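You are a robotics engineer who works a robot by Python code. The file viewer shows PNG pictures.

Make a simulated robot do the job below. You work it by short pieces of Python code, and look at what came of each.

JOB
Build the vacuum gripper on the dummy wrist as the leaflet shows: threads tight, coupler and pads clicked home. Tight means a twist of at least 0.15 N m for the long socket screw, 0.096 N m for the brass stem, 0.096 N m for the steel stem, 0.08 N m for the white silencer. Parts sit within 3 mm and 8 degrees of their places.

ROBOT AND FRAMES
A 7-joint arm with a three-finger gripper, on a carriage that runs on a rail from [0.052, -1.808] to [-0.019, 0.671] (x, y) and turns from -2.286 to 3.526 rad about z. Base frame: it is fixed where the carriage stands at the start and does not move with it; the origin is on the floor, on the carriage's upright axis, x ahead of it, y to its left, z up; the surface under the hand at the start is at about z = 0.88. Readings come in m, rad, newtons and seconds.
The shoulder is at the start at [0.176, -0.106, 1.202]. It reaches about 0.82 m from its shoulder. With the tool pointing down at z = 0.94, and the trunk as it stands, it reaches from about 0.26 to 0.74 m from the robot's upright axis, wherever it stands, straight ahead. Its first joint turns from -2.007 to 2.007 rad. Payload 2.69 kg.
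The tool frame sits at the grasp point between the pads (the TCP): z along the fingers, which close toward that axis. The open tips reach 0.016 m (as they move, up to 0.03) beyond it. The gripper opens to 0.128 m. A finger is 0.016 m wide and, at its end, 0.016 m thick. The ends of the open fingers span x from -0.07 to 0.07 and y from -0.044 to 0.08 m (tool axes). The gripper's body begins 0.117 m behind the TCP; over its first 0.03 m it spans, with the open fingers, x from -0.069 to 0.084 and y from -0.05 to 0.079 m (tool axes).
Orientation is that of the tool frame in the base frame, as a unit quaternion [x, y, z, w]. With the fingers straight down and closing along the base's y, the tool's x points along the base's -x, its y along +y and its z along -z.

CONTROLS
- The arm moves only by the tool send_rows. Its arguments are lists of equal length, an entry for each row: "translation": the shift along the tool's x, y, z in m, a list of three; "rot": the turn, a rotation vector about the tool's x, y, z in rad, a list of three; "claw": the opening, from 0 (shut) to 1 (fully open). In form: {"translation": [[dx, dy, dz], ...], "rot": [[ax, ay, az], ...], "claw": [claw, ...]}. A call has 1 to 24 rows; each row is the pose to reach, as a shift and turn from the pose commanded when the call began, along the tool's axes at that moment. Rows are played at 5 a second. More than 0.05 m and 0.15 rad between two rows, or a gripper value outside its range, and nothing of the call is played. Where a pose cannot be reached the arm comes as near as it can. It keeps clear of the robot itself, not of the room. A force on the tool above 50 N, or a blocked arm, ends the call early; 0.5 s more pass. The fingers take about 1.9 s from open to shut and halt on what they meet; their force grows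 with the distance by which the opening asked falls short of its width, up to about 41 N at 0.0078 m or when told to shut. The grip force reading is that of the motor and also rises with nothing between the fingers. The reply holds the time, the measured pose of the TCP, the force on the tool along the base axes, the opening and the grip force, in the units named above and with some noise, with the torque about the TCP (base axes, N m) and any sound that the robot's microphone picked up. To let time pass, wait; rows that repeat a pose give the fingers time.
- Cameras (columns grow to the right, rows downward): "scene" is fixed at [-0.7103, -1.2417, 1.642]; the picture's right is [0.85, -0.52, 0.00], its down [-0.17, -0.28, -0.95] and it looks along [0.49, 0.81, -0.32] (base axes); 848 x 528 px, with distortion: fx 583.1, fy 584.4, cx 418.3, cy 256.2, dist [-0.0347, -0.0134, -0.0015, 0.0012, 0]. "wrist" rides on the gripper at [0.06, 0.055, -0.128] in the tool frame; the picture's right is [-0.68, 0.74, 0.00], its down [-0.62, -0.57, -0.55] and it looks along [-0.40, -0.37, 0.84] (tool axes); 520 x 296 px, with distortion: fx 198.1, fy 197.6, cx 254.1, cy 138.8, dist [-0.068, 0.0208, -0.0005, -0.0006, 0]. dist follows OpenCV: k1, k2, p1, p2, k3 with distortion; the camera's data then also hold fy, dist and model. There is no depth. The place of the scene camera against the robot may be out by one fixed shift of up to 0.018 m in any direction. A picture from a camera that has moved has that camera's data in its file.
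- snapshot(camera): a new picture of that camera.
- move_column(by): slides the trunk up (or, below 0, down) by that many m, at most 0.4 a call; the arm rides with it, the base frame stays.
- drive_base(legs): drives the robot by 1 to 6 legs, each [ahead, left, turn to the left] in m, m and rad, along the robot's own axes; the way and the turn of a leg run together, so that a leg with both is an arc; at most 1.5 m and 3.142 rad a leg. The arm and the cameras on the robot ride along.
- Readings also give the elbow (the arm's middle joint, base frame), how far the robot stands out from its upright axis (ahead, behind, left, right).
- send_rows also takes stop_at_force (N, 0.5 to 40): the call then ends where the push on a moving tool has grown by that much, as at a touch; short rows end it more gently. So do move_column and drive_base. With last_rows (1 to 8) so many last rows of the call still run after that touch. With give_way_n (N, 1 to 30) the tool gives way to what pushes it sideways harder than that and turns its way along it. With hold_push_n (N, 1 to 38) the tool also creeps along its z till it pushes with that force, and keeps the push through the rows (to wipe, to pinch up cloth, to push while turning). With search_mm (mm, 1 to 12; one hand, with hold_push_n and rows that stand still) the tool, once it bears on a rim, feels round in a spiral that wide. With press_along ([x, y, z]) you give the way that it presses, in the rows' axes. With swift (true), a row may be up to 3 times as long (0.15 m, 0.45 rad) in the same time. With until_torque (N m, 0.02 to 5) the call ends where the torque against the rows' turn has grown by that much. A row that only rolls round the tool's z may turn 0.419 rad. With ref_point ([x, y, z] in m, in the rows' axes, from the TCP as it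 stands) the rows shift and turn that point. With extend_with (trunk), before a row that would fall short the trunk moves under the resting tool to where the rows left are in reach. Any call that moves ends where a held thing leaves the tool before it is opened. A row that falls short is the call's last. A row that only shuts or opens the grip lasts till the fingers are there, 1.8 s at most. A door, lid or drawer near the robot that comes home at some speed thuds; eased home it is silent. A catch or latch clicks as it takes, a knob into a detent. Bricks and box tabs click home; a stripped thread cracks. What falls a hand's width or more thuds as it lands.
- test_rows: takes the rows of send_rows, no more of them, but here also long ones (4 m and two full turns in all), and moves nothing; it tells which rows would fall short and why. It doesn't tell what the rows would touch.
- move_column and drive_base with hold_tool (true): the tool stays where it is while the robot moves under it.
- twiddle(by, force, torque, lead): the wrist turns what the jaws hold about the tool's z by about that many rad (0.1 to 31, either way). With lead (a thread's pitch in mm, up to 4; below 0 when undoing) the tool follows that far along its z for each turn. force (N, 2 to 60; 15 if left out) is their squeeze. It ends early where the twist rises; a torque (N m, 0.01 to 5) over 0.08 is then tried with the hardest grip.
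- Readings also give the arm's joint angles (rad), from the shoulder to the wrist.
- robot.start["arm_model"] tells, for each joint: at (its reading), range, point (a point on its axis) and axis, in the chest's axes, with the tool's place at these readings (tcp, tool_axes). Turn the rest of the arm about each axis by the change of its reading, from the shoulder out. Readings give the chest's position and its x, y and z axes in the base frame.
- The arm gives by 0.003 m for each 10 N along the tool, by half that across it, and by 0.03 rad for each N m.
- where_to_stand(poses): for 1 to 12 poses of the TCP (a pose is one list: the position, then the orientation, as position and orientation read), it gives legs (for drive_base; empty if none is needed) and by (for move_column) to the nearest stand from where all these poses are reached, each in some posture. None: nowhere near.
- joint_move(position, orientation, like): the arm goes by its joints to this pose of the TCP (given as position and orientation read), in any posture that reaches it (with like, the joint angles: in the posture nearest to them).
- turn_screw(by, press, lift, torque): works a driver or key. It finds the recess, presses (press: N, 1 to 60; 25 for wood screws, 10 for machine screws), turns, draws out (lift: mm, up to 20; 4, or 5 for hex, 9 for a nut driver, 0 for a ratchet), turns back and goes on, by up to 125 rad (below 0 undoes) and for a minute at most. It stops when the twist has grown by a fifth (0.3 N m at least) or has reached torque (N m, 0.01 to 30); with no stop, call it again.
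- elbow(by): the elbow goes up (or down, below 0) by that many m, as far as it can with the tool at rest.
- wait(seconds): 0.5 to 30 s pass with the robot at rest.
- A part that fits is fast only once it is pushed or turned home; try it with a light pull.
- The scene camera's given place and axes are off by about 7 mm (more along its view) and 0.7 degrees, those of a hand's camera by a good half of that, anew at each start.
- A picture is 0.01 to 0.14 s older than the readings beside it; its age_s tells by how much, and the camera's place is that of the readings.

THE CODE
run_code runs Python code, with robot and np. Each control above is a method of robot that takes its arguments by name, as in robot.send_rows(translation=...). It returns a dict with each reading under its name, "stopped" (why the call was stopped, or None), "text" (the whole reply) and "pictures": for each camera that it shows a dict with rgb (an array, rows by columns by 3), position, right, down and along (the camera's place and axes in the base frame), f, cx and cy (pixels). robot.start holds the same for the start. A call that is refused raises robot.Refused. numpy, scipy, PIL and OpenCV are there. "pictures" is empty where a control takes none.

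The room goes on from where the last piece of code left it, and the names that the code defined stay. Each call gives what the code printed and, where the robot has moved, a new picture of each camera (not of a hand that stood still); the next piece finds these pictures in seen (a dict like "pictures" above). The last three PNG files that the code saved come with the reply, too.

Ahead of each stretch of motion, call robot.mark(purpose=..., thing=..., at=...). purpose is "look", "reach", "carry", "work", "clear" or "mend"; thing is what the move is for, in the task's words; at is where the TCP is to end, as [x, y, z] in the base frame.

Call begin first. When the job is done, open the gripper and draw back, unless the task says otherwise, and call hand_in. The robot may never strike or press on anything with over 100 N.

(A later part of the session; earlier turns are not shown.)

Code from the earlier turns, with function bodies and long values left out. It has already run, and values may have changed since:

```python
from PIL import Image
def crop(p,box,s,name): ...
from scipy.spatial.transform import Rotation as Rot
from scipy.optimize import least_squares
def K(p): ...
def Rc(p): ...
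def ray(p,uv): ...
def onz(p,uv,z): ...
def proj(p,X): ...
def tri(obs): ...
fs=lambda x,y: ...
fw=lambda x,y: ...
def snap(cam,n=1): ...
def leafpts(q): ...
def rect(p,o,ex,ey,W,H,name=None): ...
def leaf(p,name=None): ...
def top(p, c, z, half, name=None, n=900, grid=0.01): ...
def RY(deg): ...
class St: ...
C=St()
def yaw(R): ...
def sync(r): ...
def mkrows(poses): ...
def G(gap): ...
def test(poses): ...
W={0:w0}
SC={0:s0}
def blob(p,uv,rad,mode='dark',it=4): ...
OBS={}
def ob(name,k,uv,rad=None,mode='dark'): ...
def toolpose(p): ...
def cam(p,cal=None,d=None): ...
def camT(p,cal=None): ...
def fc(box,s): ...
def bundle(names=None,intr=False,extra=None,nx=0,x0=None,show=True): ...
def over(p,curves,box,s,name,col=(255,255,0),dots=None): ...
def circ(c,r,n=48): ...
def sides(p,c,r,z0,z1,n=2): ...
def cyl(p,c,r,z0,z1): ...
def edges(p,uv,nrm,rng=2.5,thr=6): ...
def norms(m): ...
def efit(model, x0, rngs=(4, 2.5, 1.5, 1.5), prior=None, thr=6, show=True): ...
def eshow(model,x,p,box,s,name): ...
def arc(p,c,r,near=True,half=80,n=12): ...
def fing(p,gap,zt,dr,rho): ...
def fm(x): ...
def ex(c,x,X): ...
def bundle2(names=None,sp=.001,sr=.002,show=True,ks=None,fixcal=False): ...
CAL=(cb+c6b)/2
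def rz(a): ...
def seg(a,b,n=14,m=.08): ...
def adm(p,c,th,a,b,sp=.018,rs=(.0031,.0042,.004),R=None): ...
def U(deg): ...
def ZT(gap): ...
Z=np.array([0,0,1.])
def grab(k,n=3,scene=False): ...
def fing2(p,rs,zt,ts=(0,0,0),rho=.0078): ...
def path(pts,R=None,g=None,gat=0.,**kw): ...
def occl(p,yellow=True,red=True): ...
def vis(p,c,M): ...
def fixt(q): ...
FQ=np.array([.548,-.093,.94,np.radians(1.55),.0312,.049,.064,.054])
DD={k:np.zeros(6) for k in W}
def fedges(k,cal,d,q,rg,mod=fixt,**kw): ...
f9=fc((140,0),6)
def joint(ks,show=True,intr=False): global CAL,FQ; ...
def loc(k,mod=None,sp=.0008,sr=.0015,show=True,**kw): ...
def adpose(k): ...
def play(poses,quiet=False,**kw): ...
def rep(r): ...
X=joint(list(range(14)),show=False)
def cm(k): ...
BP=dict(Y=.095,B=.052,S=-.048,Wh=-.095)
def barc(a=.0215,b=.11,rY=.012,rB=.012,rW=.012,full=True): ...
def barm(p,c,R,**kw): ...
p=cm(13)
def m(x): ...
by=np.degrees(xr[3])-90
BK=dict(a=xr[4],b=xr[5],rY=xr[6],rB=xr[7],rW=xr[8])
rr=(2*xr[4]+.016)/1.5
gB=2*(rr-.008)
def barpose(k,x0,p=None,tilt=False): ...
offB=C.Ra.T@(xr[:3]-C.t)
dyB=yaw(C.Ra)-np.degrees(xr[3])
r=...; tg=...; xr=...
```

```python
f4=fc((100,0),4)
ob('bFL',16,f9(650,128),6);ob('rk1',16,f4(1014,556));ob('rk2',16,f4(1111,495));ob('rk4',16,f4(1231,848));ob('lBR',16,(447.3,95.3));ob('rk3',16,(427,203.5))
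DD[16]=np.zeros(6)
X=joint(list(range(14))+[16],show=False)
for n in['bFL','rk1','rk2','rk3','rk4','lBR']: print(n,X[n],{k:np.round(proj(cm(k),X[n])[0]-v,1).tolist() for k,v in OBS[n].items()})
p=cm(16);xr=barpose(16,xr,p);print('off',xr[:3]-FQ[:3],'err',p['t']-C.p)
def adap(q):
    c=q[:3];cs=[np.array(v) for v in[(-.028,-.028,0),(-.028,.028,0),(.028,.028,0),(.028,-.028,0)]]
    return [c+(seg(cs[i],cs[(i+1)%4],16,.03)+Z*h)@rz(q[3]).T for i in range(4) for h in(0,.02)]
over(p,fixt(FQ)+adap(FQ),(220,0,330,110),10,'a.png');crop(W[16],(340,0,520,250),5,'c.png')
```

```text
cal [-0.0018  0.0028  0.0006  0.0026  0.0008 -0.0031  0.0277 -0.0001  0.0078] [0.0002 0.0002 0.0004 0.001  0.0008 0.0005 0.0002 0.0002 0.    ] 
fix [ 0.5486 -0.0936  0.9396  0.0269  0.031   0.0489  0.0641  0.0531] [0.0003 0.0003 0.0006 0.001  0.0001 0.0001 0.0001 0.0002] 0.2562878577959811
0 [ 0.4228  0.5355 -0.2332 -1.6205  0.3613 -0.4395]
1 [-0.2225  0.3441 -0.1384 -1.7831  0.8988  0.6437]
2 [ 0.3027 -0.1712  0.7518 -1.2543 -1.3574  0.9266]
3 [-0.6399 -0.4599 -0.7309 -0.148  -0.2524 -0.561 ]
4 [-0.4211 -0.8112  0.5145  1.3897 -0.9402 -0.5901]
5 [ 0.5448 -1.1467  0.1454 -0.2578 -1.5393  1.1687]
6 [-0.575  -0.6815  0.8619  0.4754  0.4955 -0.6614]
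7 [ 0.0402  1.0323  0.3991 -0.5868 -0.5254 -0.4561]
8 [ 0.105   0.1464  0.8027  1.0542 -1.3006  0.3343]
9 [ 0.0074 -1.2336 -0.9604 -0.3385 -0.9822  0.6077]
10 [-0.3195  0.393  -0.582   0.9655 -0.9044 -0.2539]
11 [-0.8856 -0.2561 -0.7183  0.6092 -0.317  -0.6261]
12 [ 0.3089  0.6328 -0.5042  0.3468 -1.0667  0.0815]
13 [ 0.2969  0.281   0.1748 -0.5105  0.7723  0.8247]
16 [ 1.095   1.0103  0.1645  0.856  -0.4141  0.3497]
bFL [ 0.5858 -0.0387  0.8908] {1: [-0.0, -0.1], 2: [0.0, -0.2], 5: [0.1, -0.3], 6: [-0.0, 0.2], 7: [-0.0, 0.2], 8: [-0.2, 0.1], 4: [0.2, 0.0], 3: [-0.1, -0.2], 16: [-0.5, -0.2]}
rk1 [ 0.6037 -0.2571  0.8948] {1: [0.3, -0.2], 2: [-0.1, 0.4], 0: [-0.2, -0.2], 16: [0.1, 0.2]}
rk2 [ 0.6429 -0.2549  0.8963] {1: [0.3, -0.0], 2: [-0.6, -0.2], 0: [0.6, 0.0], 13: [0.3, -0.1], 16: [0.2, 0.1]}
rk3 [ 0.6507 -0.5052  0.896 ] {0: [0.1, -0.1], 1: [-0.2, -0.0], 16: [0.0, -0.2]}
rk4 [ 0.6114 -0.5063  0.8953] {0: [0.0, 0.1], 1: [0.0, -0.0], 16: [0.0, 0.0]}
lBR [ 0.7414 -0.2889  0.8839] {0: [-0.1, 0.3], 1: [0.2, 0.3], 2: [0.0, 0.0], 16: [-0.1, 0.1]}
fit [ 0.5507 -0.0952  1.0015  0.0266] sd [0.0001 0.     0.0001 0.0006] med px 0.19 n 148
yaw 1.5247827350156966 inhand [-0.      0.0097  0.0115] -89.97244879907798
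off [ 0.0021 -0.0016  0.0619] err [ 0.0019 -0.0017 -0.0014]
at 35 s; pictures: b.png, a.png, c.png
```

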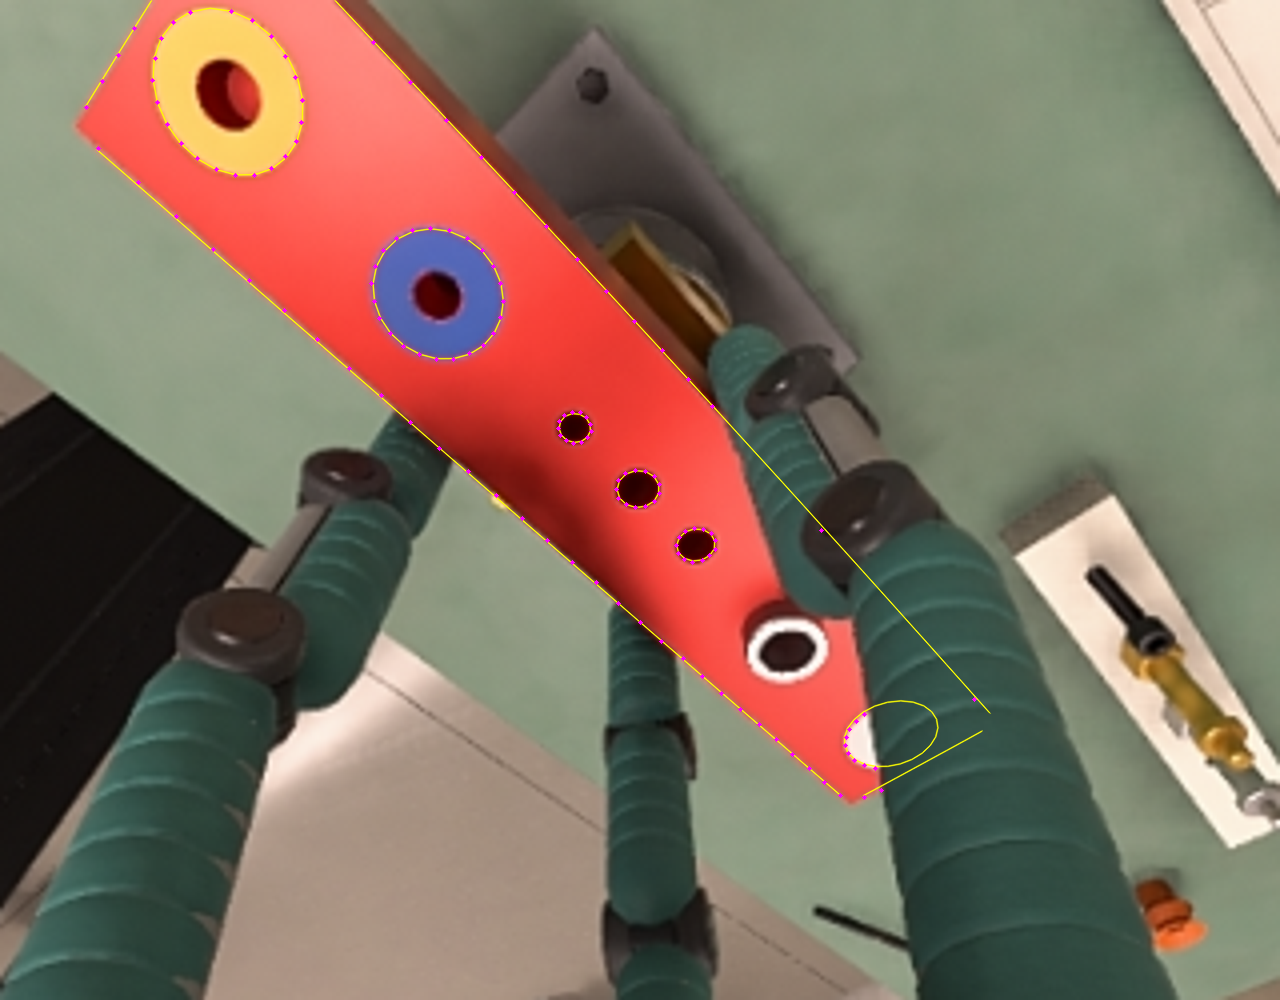

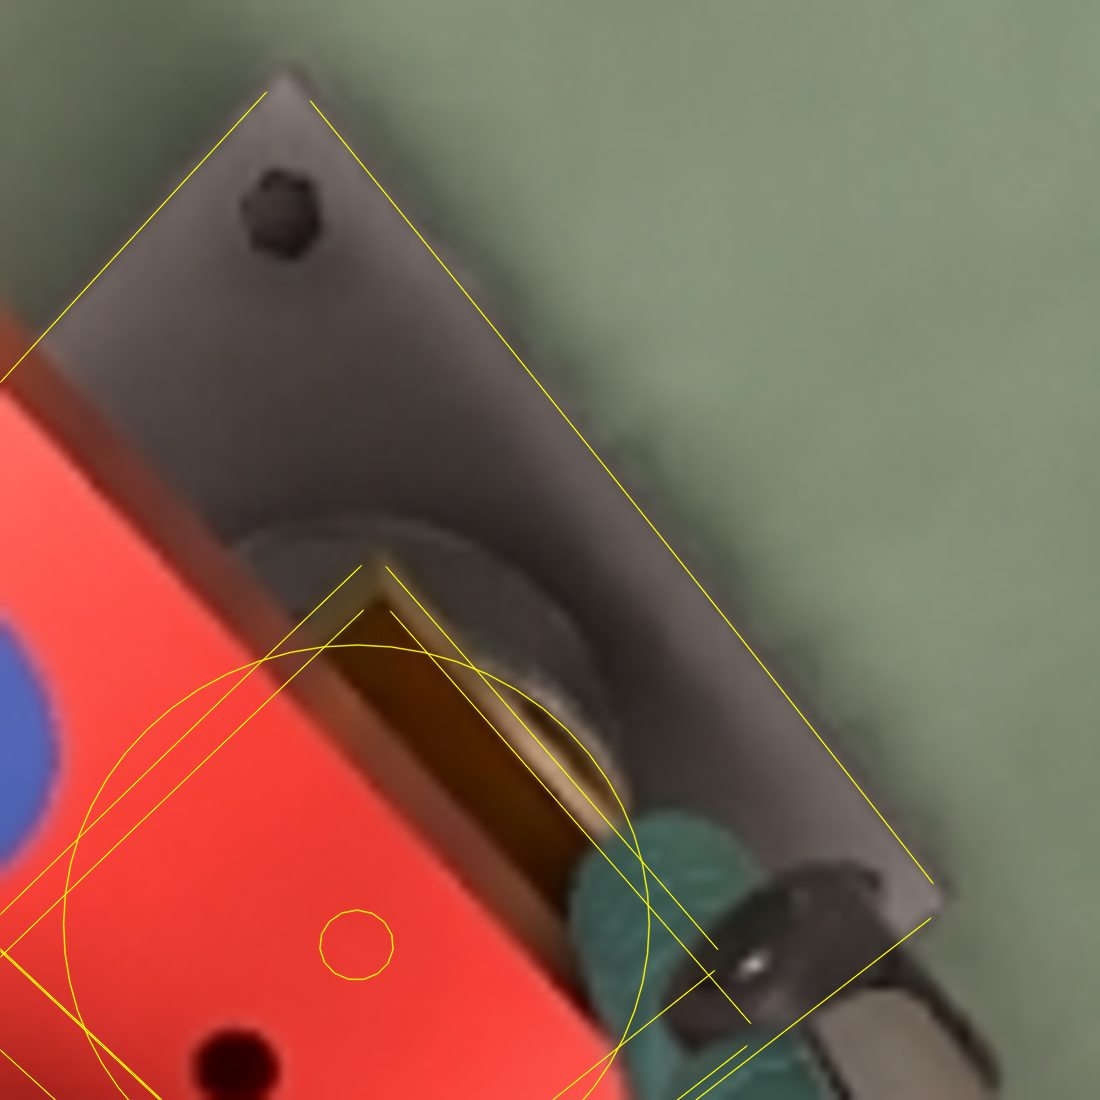

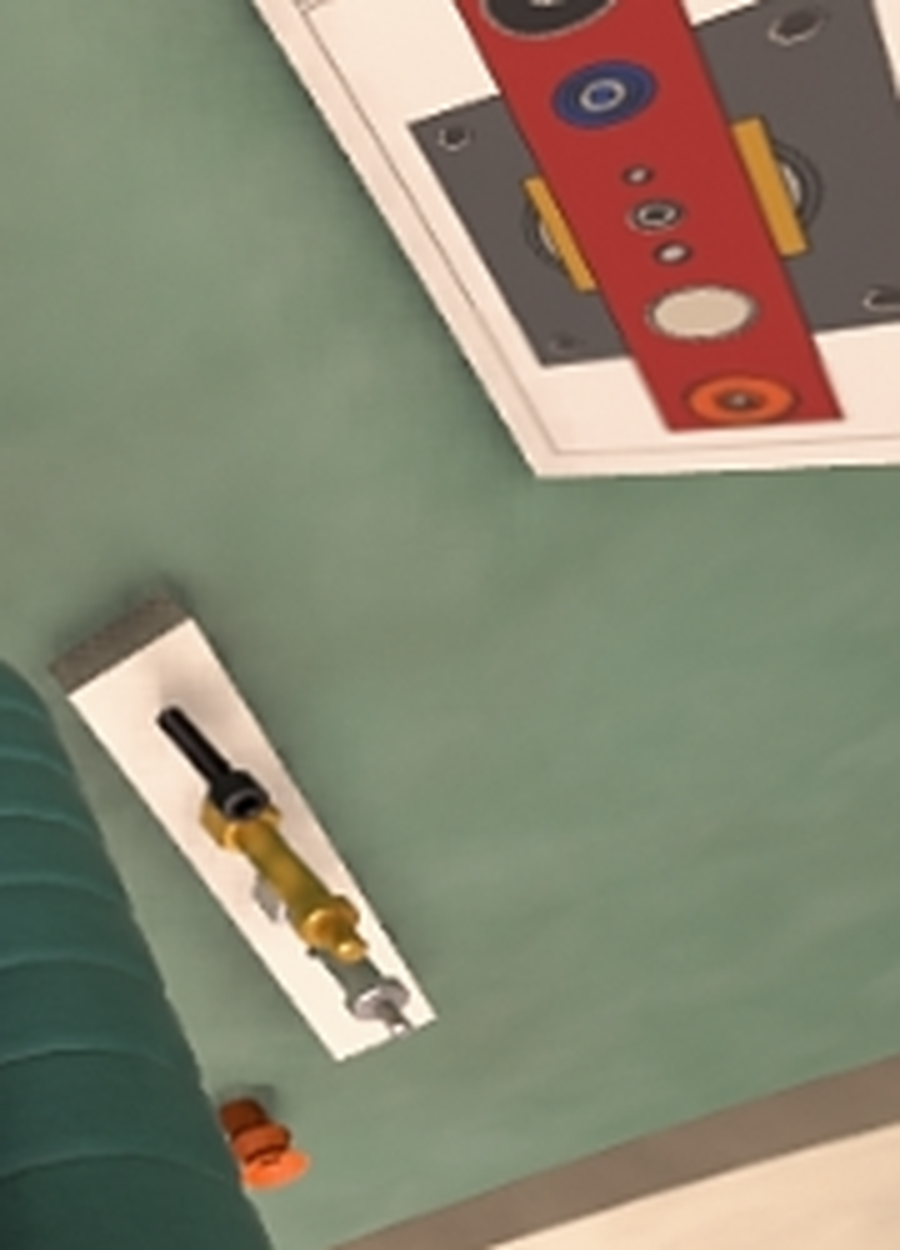

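```python
def mod2(q):
    A=adap(q);return fixt(q)[2:]+[A[3],A[5]]
tg=C.p+[-.002,.0014,-.005]
r=play(path(tg,v=.005)+[(tg,C.R,C.g)])
w=grab(17);p=loc(17,mod2,yellow=False,red=False);xr=barpose(17,np.r_[C.t+C.Ra@offB,FQ[3]],p);print('off',xr[:3]-FQ[:3])
over(p,fixt(FQ)+adap(FQ),(220,0,330,110),8,'b.png');
```

```text
t 35.7 pos [0.5381, -0.0938, 1.0089] yaw -88.22 z [-0.0013 -0.0043 -1.    ] F [0.2, 0.0, -4.3] T [-0.03, 0.08, 0.02] gap 0.0637 gf 31.7 J [-0.044, 0.344, 0.504, 2.005, -0.197, 0.733, 1.058] STOP: None
pic 17 tool [ 0.5366 -0.0934  1.0081] yaw -88.34 z [-0.002  -0.0036 -1.    ] err [-0.515  -1.0731 -1.2987] rot [-0.0036  0.002   0.0033]
loc 17 [ 2.1527 -0.372  -0.2916 -0.9575 -2.5524  0.1709] n 50 tool [ 0.5388 -0.0938  1.0078] err [ 1.6377 -1.4451 -1.5904]
fit [ 0.5484 -0.0936  0.9962  0.0274] sd [0.0001 0.     0.0001 0.0006] med px 0.2 n 148
yaw 1.568115940785715 inhand [-0.0001  0.0096  0.0117] -89.90044756718437
off [-0.0002 -0.0001  0.0565]
at 36 s; pictures: scene, wrist, b.png
```

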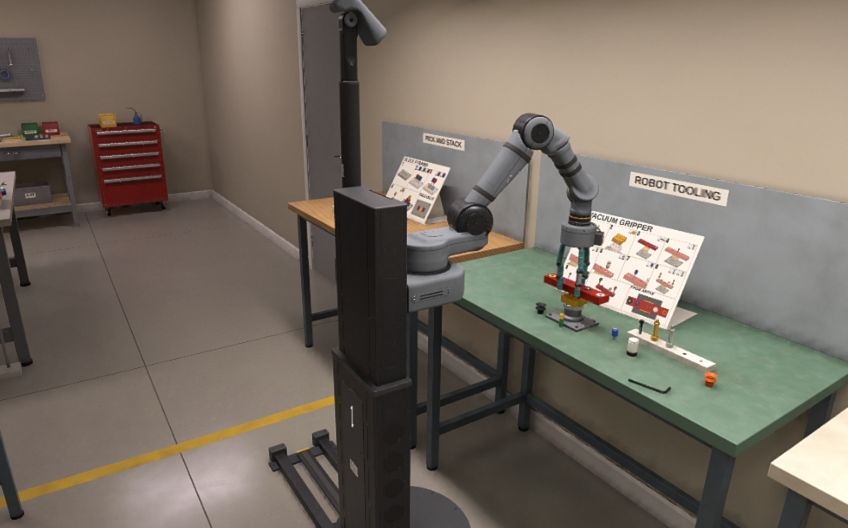

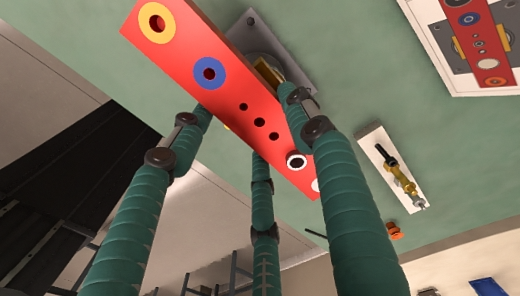

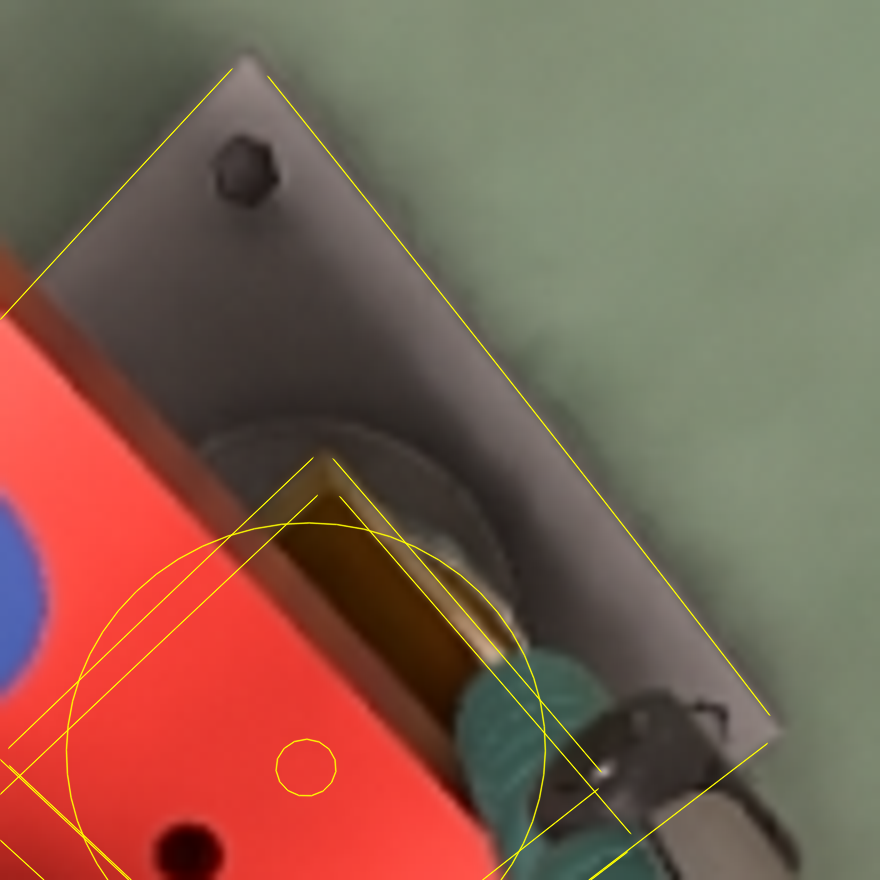

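```python
p0=C.p+[.0004,0,0]
P=[(p0-Z*d,C.R,C.g) for d in[.0015,.003,.005,.007,.009,.012,.014,.016,.0175,.019,.020]]
r=play(P+P[-1:]*2,stop_at_force=10)
w=grab(18,scene=True);p=loc(18,mod2,yellow=False,red=False);xr=barpose(18,np.r_[C.t+C.Ra@offB,FQ[3]],p);print('off',xr[:3]-FQ[:3])
crop(SC[18],(530,250,630,340),9,'a.png')
```

```text
t 38.5 pos [0.5379, -0.0944, 0.9935] yaw -88.38 z [-0.      0.0028 -1.    ] F [-1.0, -0.4, -2.7] T [0.04, 0.04, -0.03] gap 0.0637 gf 31.2 J [-0.044, 0.349, 0.548, 2.011, -0.169, 0.679, 1.058] STOP: stopped in row 11: the force on the tool changed by as much as was asked; the commanded pose now lies on the row's line, as far along as the tool got
pic 18 tool [ 0.5362 -0.0932  0.994 ] yaw -88.35 z [-0.0018  0.0038 -1.    ] err [-1.3064 -0.8166  0.4667] rot [0.0038 0.0018 0.0031]
loc 18 [ -0.6328  -0.8511  -3.2573   0.4512 -37.3071   0.1814] n 56 tool [ 0.5356 -0.094   0.9907] err [-1.9392 -1.6677 -2.7906]
fit [ 0.5457 -0.0936  0.9794  0.0312] sd [0.     0.     0.0001 0.0006] med px 0.2 n 149
yaw 1.7854856364032656 inhand [0.0001 0.0097 0.0117] -90.12030171930337
off [-0.0029 -0.0001  0.0398]
at 38 s; pictures: scene, wrist, b.png, a.png
```

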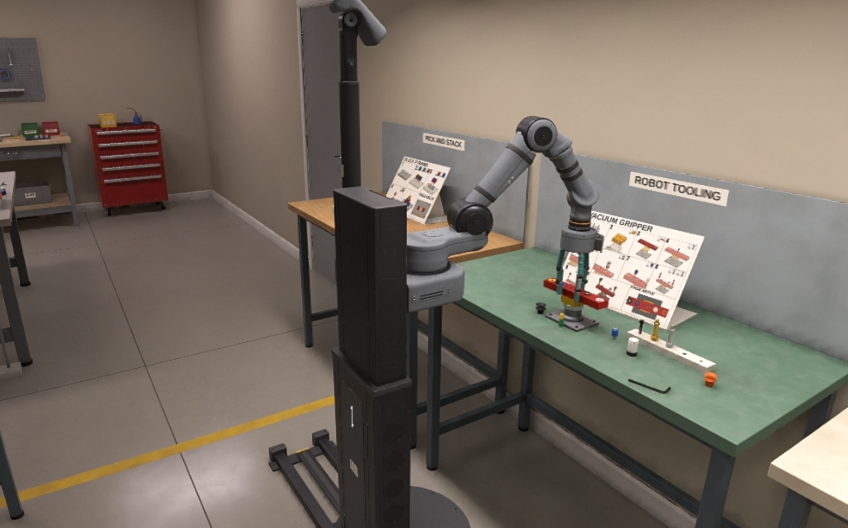

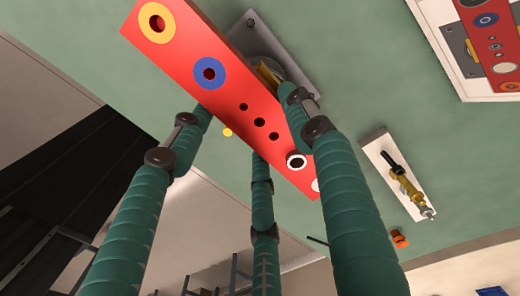

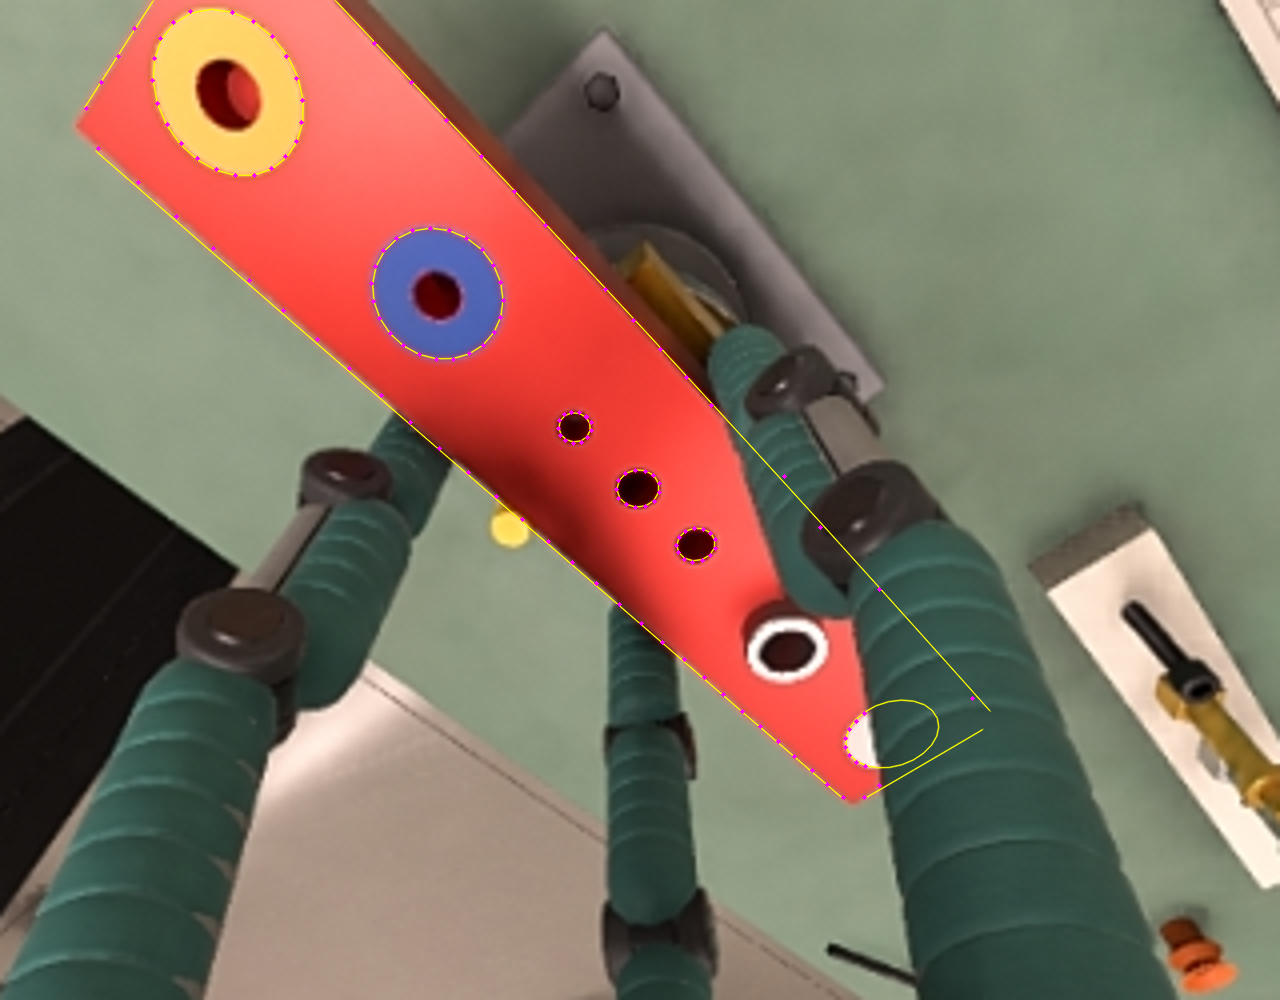

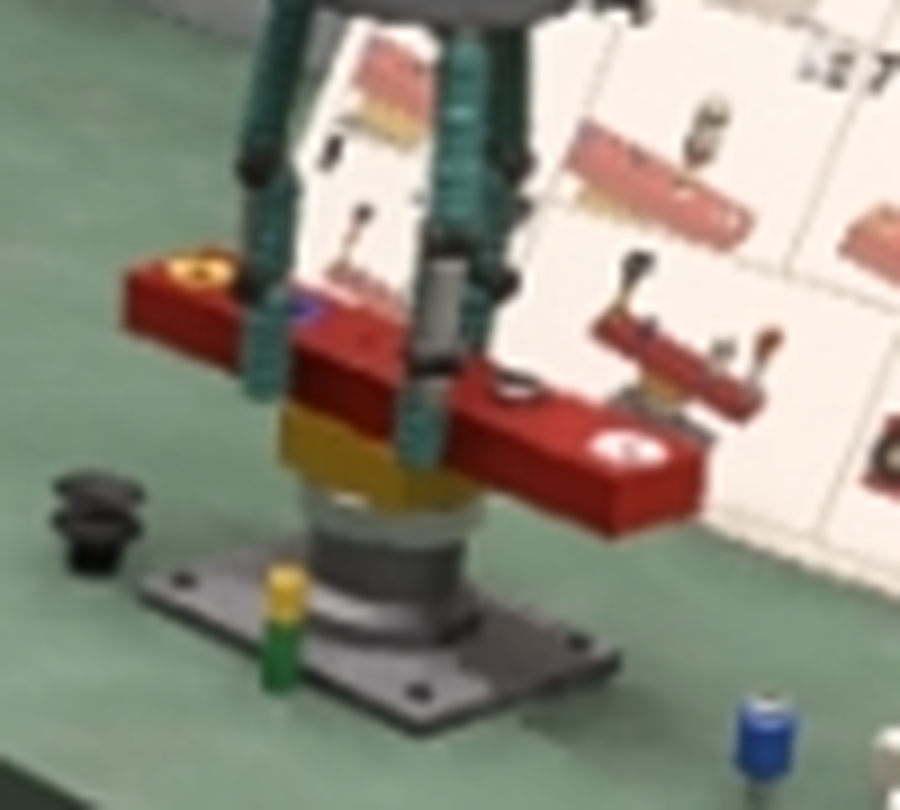

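```python
def rob(r,s=2.): return np.sign(r)*s*np.sqrt(np.log1p((r/s)**2))
def loc(k,mod=None,sp=.0008,sr=.0015,show=True,**kw):
    mod=mod or fixt;d=np.zeros(6);P=np.concatenate(mod(FQ))
    for rg in(3,1.5,1.2):
        e,n,ok=fedges(k,CAL,d,FQ,rg,mod,**kw)
        f=least_squares(lambda d:np.r_[rob(((proj(cam(k,CAL,d),P)-e)*n).sum(1)[ok]/.45),d/np.array([sp]*3+[sr]*3)],d,x_scale=.001);d=f.x
    DD[k]=d;p=cam(k,CAL,d);C.t=p['t'];C.Ra=p['Rt']
    if show:print('loc',k,d*1000,'n',ok.sum(),'tool',C.t,'err',(C.t-C.p)*1000)
    return p
loc(17,mod2,yellow=False,red=False);loc(18,mod2,yellow=False,red=False)
def scr(p,x):
    c=x[:2];zt,rh,hh,rs=x[2:6]
    return [(p,q) for q in sides(p,c,rs,.899,zt-hh-.008,10)+sides(p,c,rh,zt-hh+.001,zt-.001,4)+[arc(p,np.r_[c,zt],rh,near=False,half=75,n=8)]]
ks=(1,2,5,13,16,17,18)
def m(x): return sum([scr(cm(k),x) for k in ks],[])
xs=efit(m,[.624,-.286,.937,.0055,.008,.003],rngs=(2.5,1.5,1.2),prior=[.01,.01,.01,.002,.0002,.002])
def tiles(ks,c,fn,name,half=26,s=7,cols=4):
    ims=[]
    for k in ks:
        p=cm(k);u,v=np.round(proj(p,c)[0]).astype(int);ims.append(over(p,fn(p),(int(u-half),int(v-half),int(u+half),int(v+half)),s,None))
    while len(ims)%cols:ims.append(ims[0]*0)
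    Image.fromarray(np.vstack([np.hstack(ims[i:i+cols]) for i in range(0,len(ims),cols)])).save(name)
tiles(ks,[xs[0],xs[1],.92],lambda p:cyl(p,xs,xs[3],xs[2]-xs[4],xs[2])+cyl(p,xs,xs[5],.895,xs[2]-xs[4]),'a.png')
print(np.mean([X[n] for n in('rk1','rk2','rk3','rk4')],0))
```

```text
loc 17 [ 2.1851 -0.3785 -0.246  -0.9129 -2.0902  0.1734] n 50 tool [ 0.5388 -0.0938  1.0079] err [ 1.2701 -1.4516 14.3846]
loc 18 [ 3.0507 -0.6288 -0.9757  0.0921 -1.3743  0.1766] n 56 tool [ 0.5393 -0.0938  0.993 ] err [ 1.7443 -1.4454 -0.509 ]
fit [ 0.6245 -0.2865  0.9373  0.0063  0.008   0.0038] sd [0.0001 0.0002 0.0002 0.0001 0.0002 0.    ] med px 0.1 n 258
[ 0.6272 -0.3809  0.8956]
at 38 s; pictures: a.png
```

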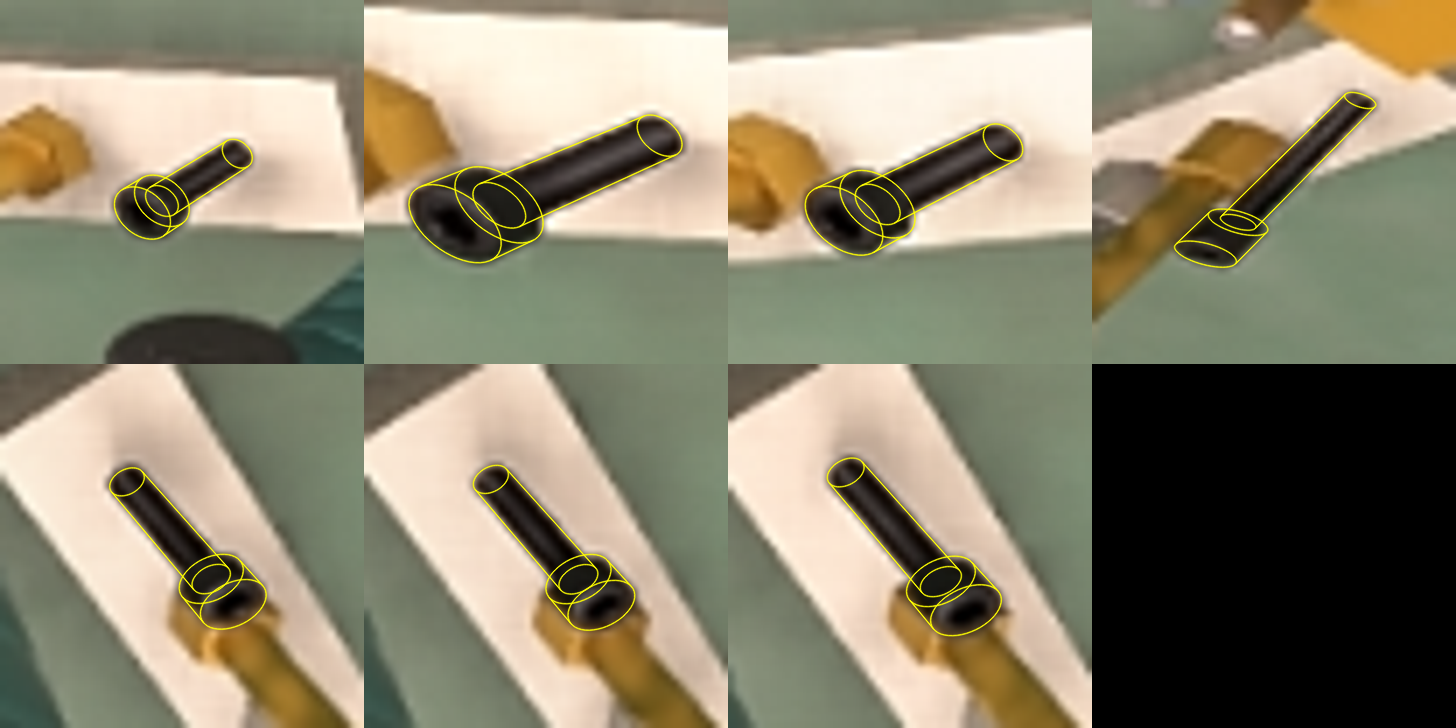

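```python
robot.mark(purpose="clear",thing="red bar",at=(C.p+Z*.04).tolist())
r=play([(C.p,C.R,G(.078))])
gS=np.array([xs[0],xs[1],.9512])
robot.mark(purpose="reach",thing="long socket screw",at=gS.tolist())
r=play(path([C.p+Z*.055,gS+Z*.085,gS+Z*.03],RY(-30),G(.03),gat=.35,v=.035,rr=(.15,.85),blend=.03))
w=grab(19,scene=True)
def m(x): return scr(cam(19),np.r_[x,xs[2:]])
x=efit(m,xs[:2],rngs=(3,1.5,1.2));print(x-C.t[:2])
eshow(m,x,W[19],(200,50,320,170),8,'a.png');
```

```text
t 39.0 pos [0.5381, -0.0944, 0.9935] yaw -88.38 z [ 0.0057 -0.0027 -1.    ] F [-0.4, 0.4, 0.7] T [0.0, 0.0, 0.01] gap 0.0784 gf 0.1 J [-0.047, 0.353, 0.543, 2.021, -0.169, 0.661, 1.065] STOP: None
    {'mean force': [-0.28, -0.04, -0.68]}
t 42.3 pos [0.6248, -0.2877, 0.9809] yaw -30.02 z [-0.0001 -0.0082 -1.    ] F [0.0, -0.2, 0.6] T [0.0, 0.01, -0.01] gap 0.0304 gf 0.0 J [0.408, 0.079, 0.988, 1.122, -0.34, 1.208, -0.29] STOP: None
pic 19 tool [ 0.6258 -0.2897  0.9802] yaw -30.17 z [-0.0002 -0.0082 -1.    ] err [ 1.2783 -3.273  -0.9631] rot [-0.0082  0.0001 -0.0029]
fit [ 0.6238 -0.2881] sd [0.0001 0.0002] med px 0.11 n 34
[-0.002   0.0016]
at 42 s; pictures: scene, wrist, a.png
```

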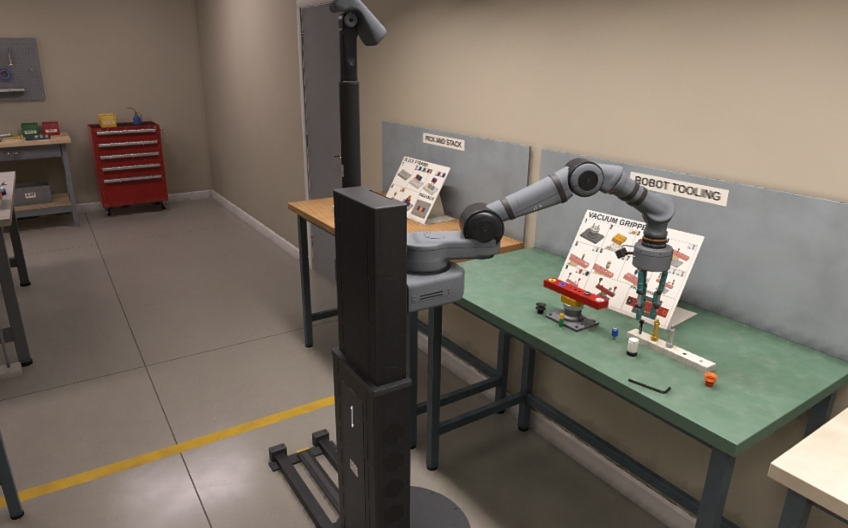

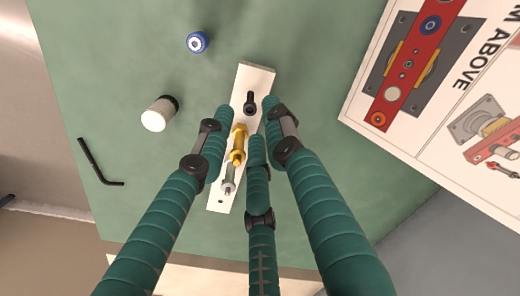

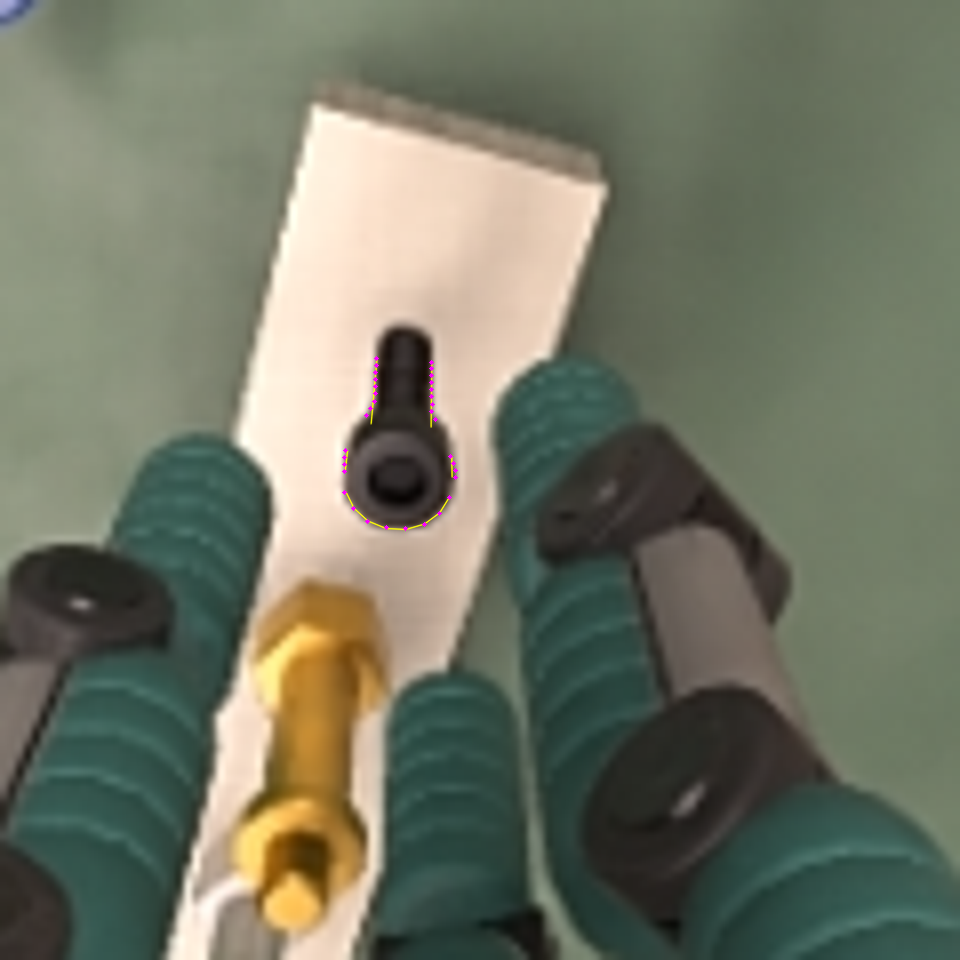

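```python
tg=C.p+[-.0015,.0013,-.03]
r=play(path(tg,v=.012)+[(tg,C.R,C.g)])
w=grab(20)
def m(x): return scr(cam(20),np.r_[x,xs[2:]])
x=efit(m,xs[:2],rngs=(3,1.5,1.2));d=x-(C.t+C.Ra[:,2]*.018)[:2];print(d)
eshow(m,x,W[20],(200,50,320,170),6,'a.png');
if np.linalg.norm(d)<.003:
    tg=C.p+[d[0],d[1],0]
    r=play([(tg,C.R,G(.007)),(tg,C.R,G(.007)),(tg,C.R,G(.007)),(tg,C.R,G(.007)),(tg,C.R,G(.007))])
    w=grab(21);crop(w,(200,50,320,170),6,'b.png')
```

```text
t 43.4 pos [0.6223, -0.2882, 0.9521] yaw -30.02 z [-0.0001 -0.0082 -1.    ] F [-0.8, 0.8, 0.3] T [-0.05, 0.01, -0.01] gap 0.0304 gf 0.0 J [0.4, 0.091, 1.033, 1.161, -0.307, 1.105, -0.26] STOP: None
pic 20 tool [ 0.6231 -0.2872  0.9519] yaw -30.18 z [-0.0012 -0.0073 -1.    ] err [ 0.0325 -2.0604  0.7397] rot [-0.0073  0.0012 -0.0031]
fit [ 0.6238 -0.2873] sd [0.0001 0.0002] med px 0.11 n 35
[0.0007 0.0001]
t 45.2 pos [0.6237, -0.2854, 0.9512] yaw -30.13 z [ 0.0004 -0.0063 -1.    ] F [0.1, 0.1, 0.6] T [0.06, 0.0, -0.02] gap 0.012 gf 23.9 J [0.4, 0.089, 1.038, 1.148, -0.309, 1.115, -0.26] STOP: None
    {'mean force': [-0.19, 0.39, -0.08]}
pic 21 tool [ 0.6241 -0.2867  0.9522] yaw -30.28 z [-0.0016 -0.006  -1.    ] err [ 0.3017 -1.6325  1.0307] rot [-0.006   0.0016 -0.0049]
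at 45 s; pictures: scene, wrist, a.png, b.png
```

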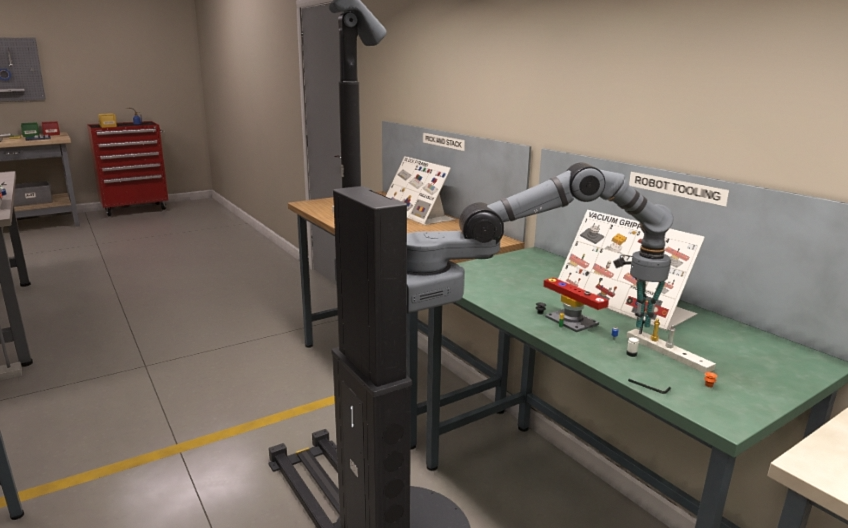

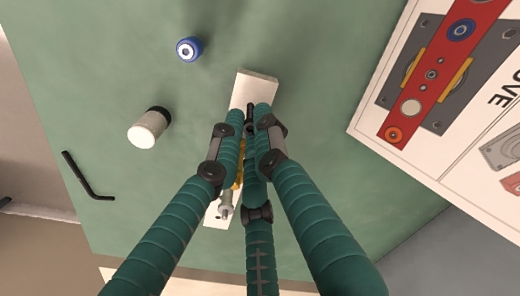

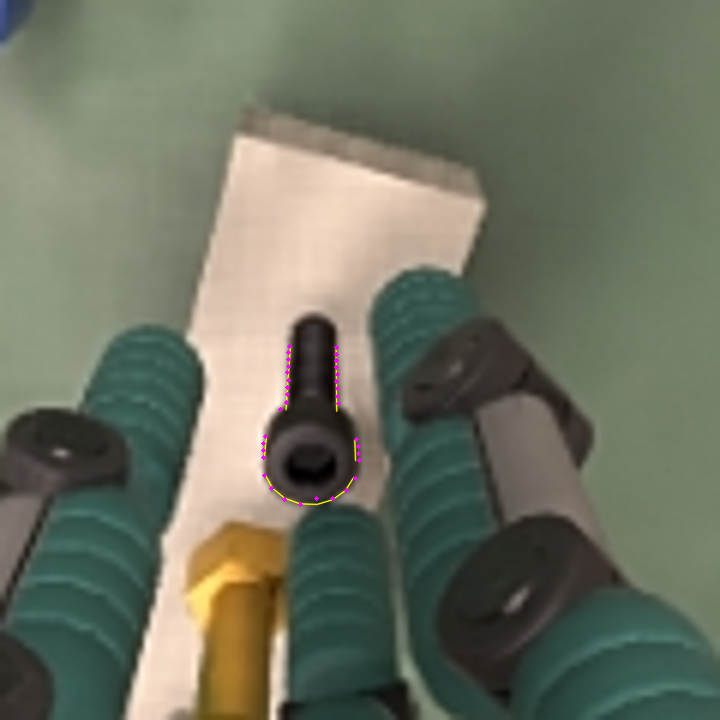

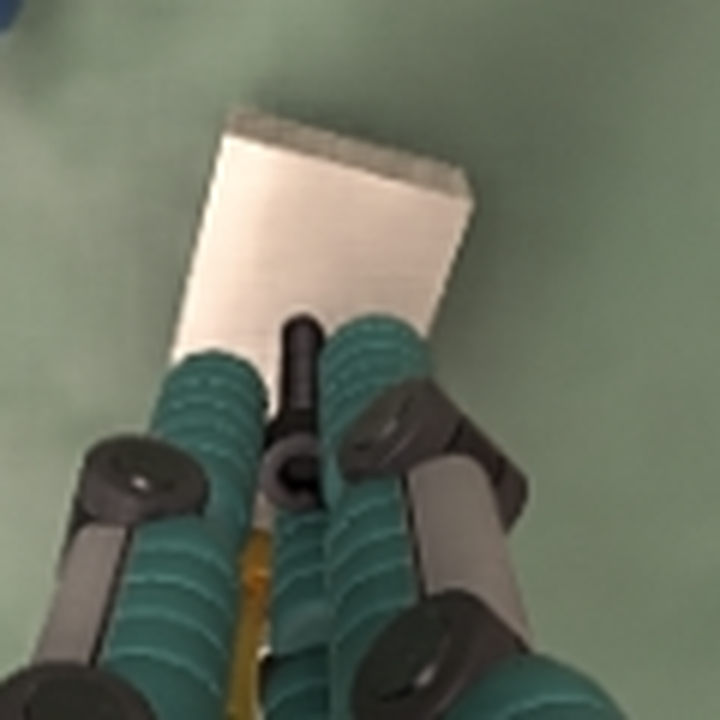

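```python
ZB=FQ[2]+.042
tg=np.array([FQ[0]-.001,FQ[1]+.001,ZB+.0725+.009])
robot.mark(purpose="carry",thing="long socket screw",at=[FQ[0],FQ[1],ZB+.03])
r=play(path([C.p+Z*.115,tg+Z*.02+[.005,-.012,0],tg],v=.025,blend=.04)+[(tg,C.R,C.g)])
w=grab(22,scene=True)
def barw(q): return [np.array([q[0],q[1],q[2]+.042])+c@rz(q[3]).T for c in barc(**BK)]
def mod3(q): return fixt(q)[2:]+barw(q)
p=cam(22)
def m(x): return barm(p,x[:3],rz(x[3]),**BK)
x=efit(m,[FQ[0],FQ[1],ZB,FQ[3]],rngs=(3,1.5,1.2));print(x[:3]-C.t,np.degrees(x[3]))
eshow(m,x,W[22],(160,0,360,220),5,'a.png')
pT=camT(22);over(pT,cyl(pT,[0,0],.0039,.0225,.0725)+[circ([0,0,.0145],.0065)],(225,75,275,145),14,'b.png');
crop(SC[22],(545,225,615,305),10,'c.png')
```

```text
t 49.1 pos [0.5459, -0.0935, 1.0652] yaw -30.13 z [ 0.0004 -0.0063 -1.    ] F [0.3, 0.5, 0.1] T [0.02, -0.02, 0.04] gap 0.012 gf 24.0 J [0.143, 0.063, 0.391, 1.916, -0.267, 0.972, 0.068] STOP: None
pic 22 tool [ 0.5472 -0.0937  1.0626] yaw -30.17 z [ 0.0008 -0.0069 -1.    ] err [-0.3625 -1.1083 -0.5765] rot [-0.0069 -0.0008 -0.0029]
fit [ 0.5488 -0.0938  0.9812  0.0274] sd [0.0001 0.0001 0.0003 0.001 ] med px 0.16 n 129
[ 0.0015 -0.0001 -0.0814] 1.570560718566363
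at 49 s; pictures: scene, wrist, a.png, b.png, c.png
```

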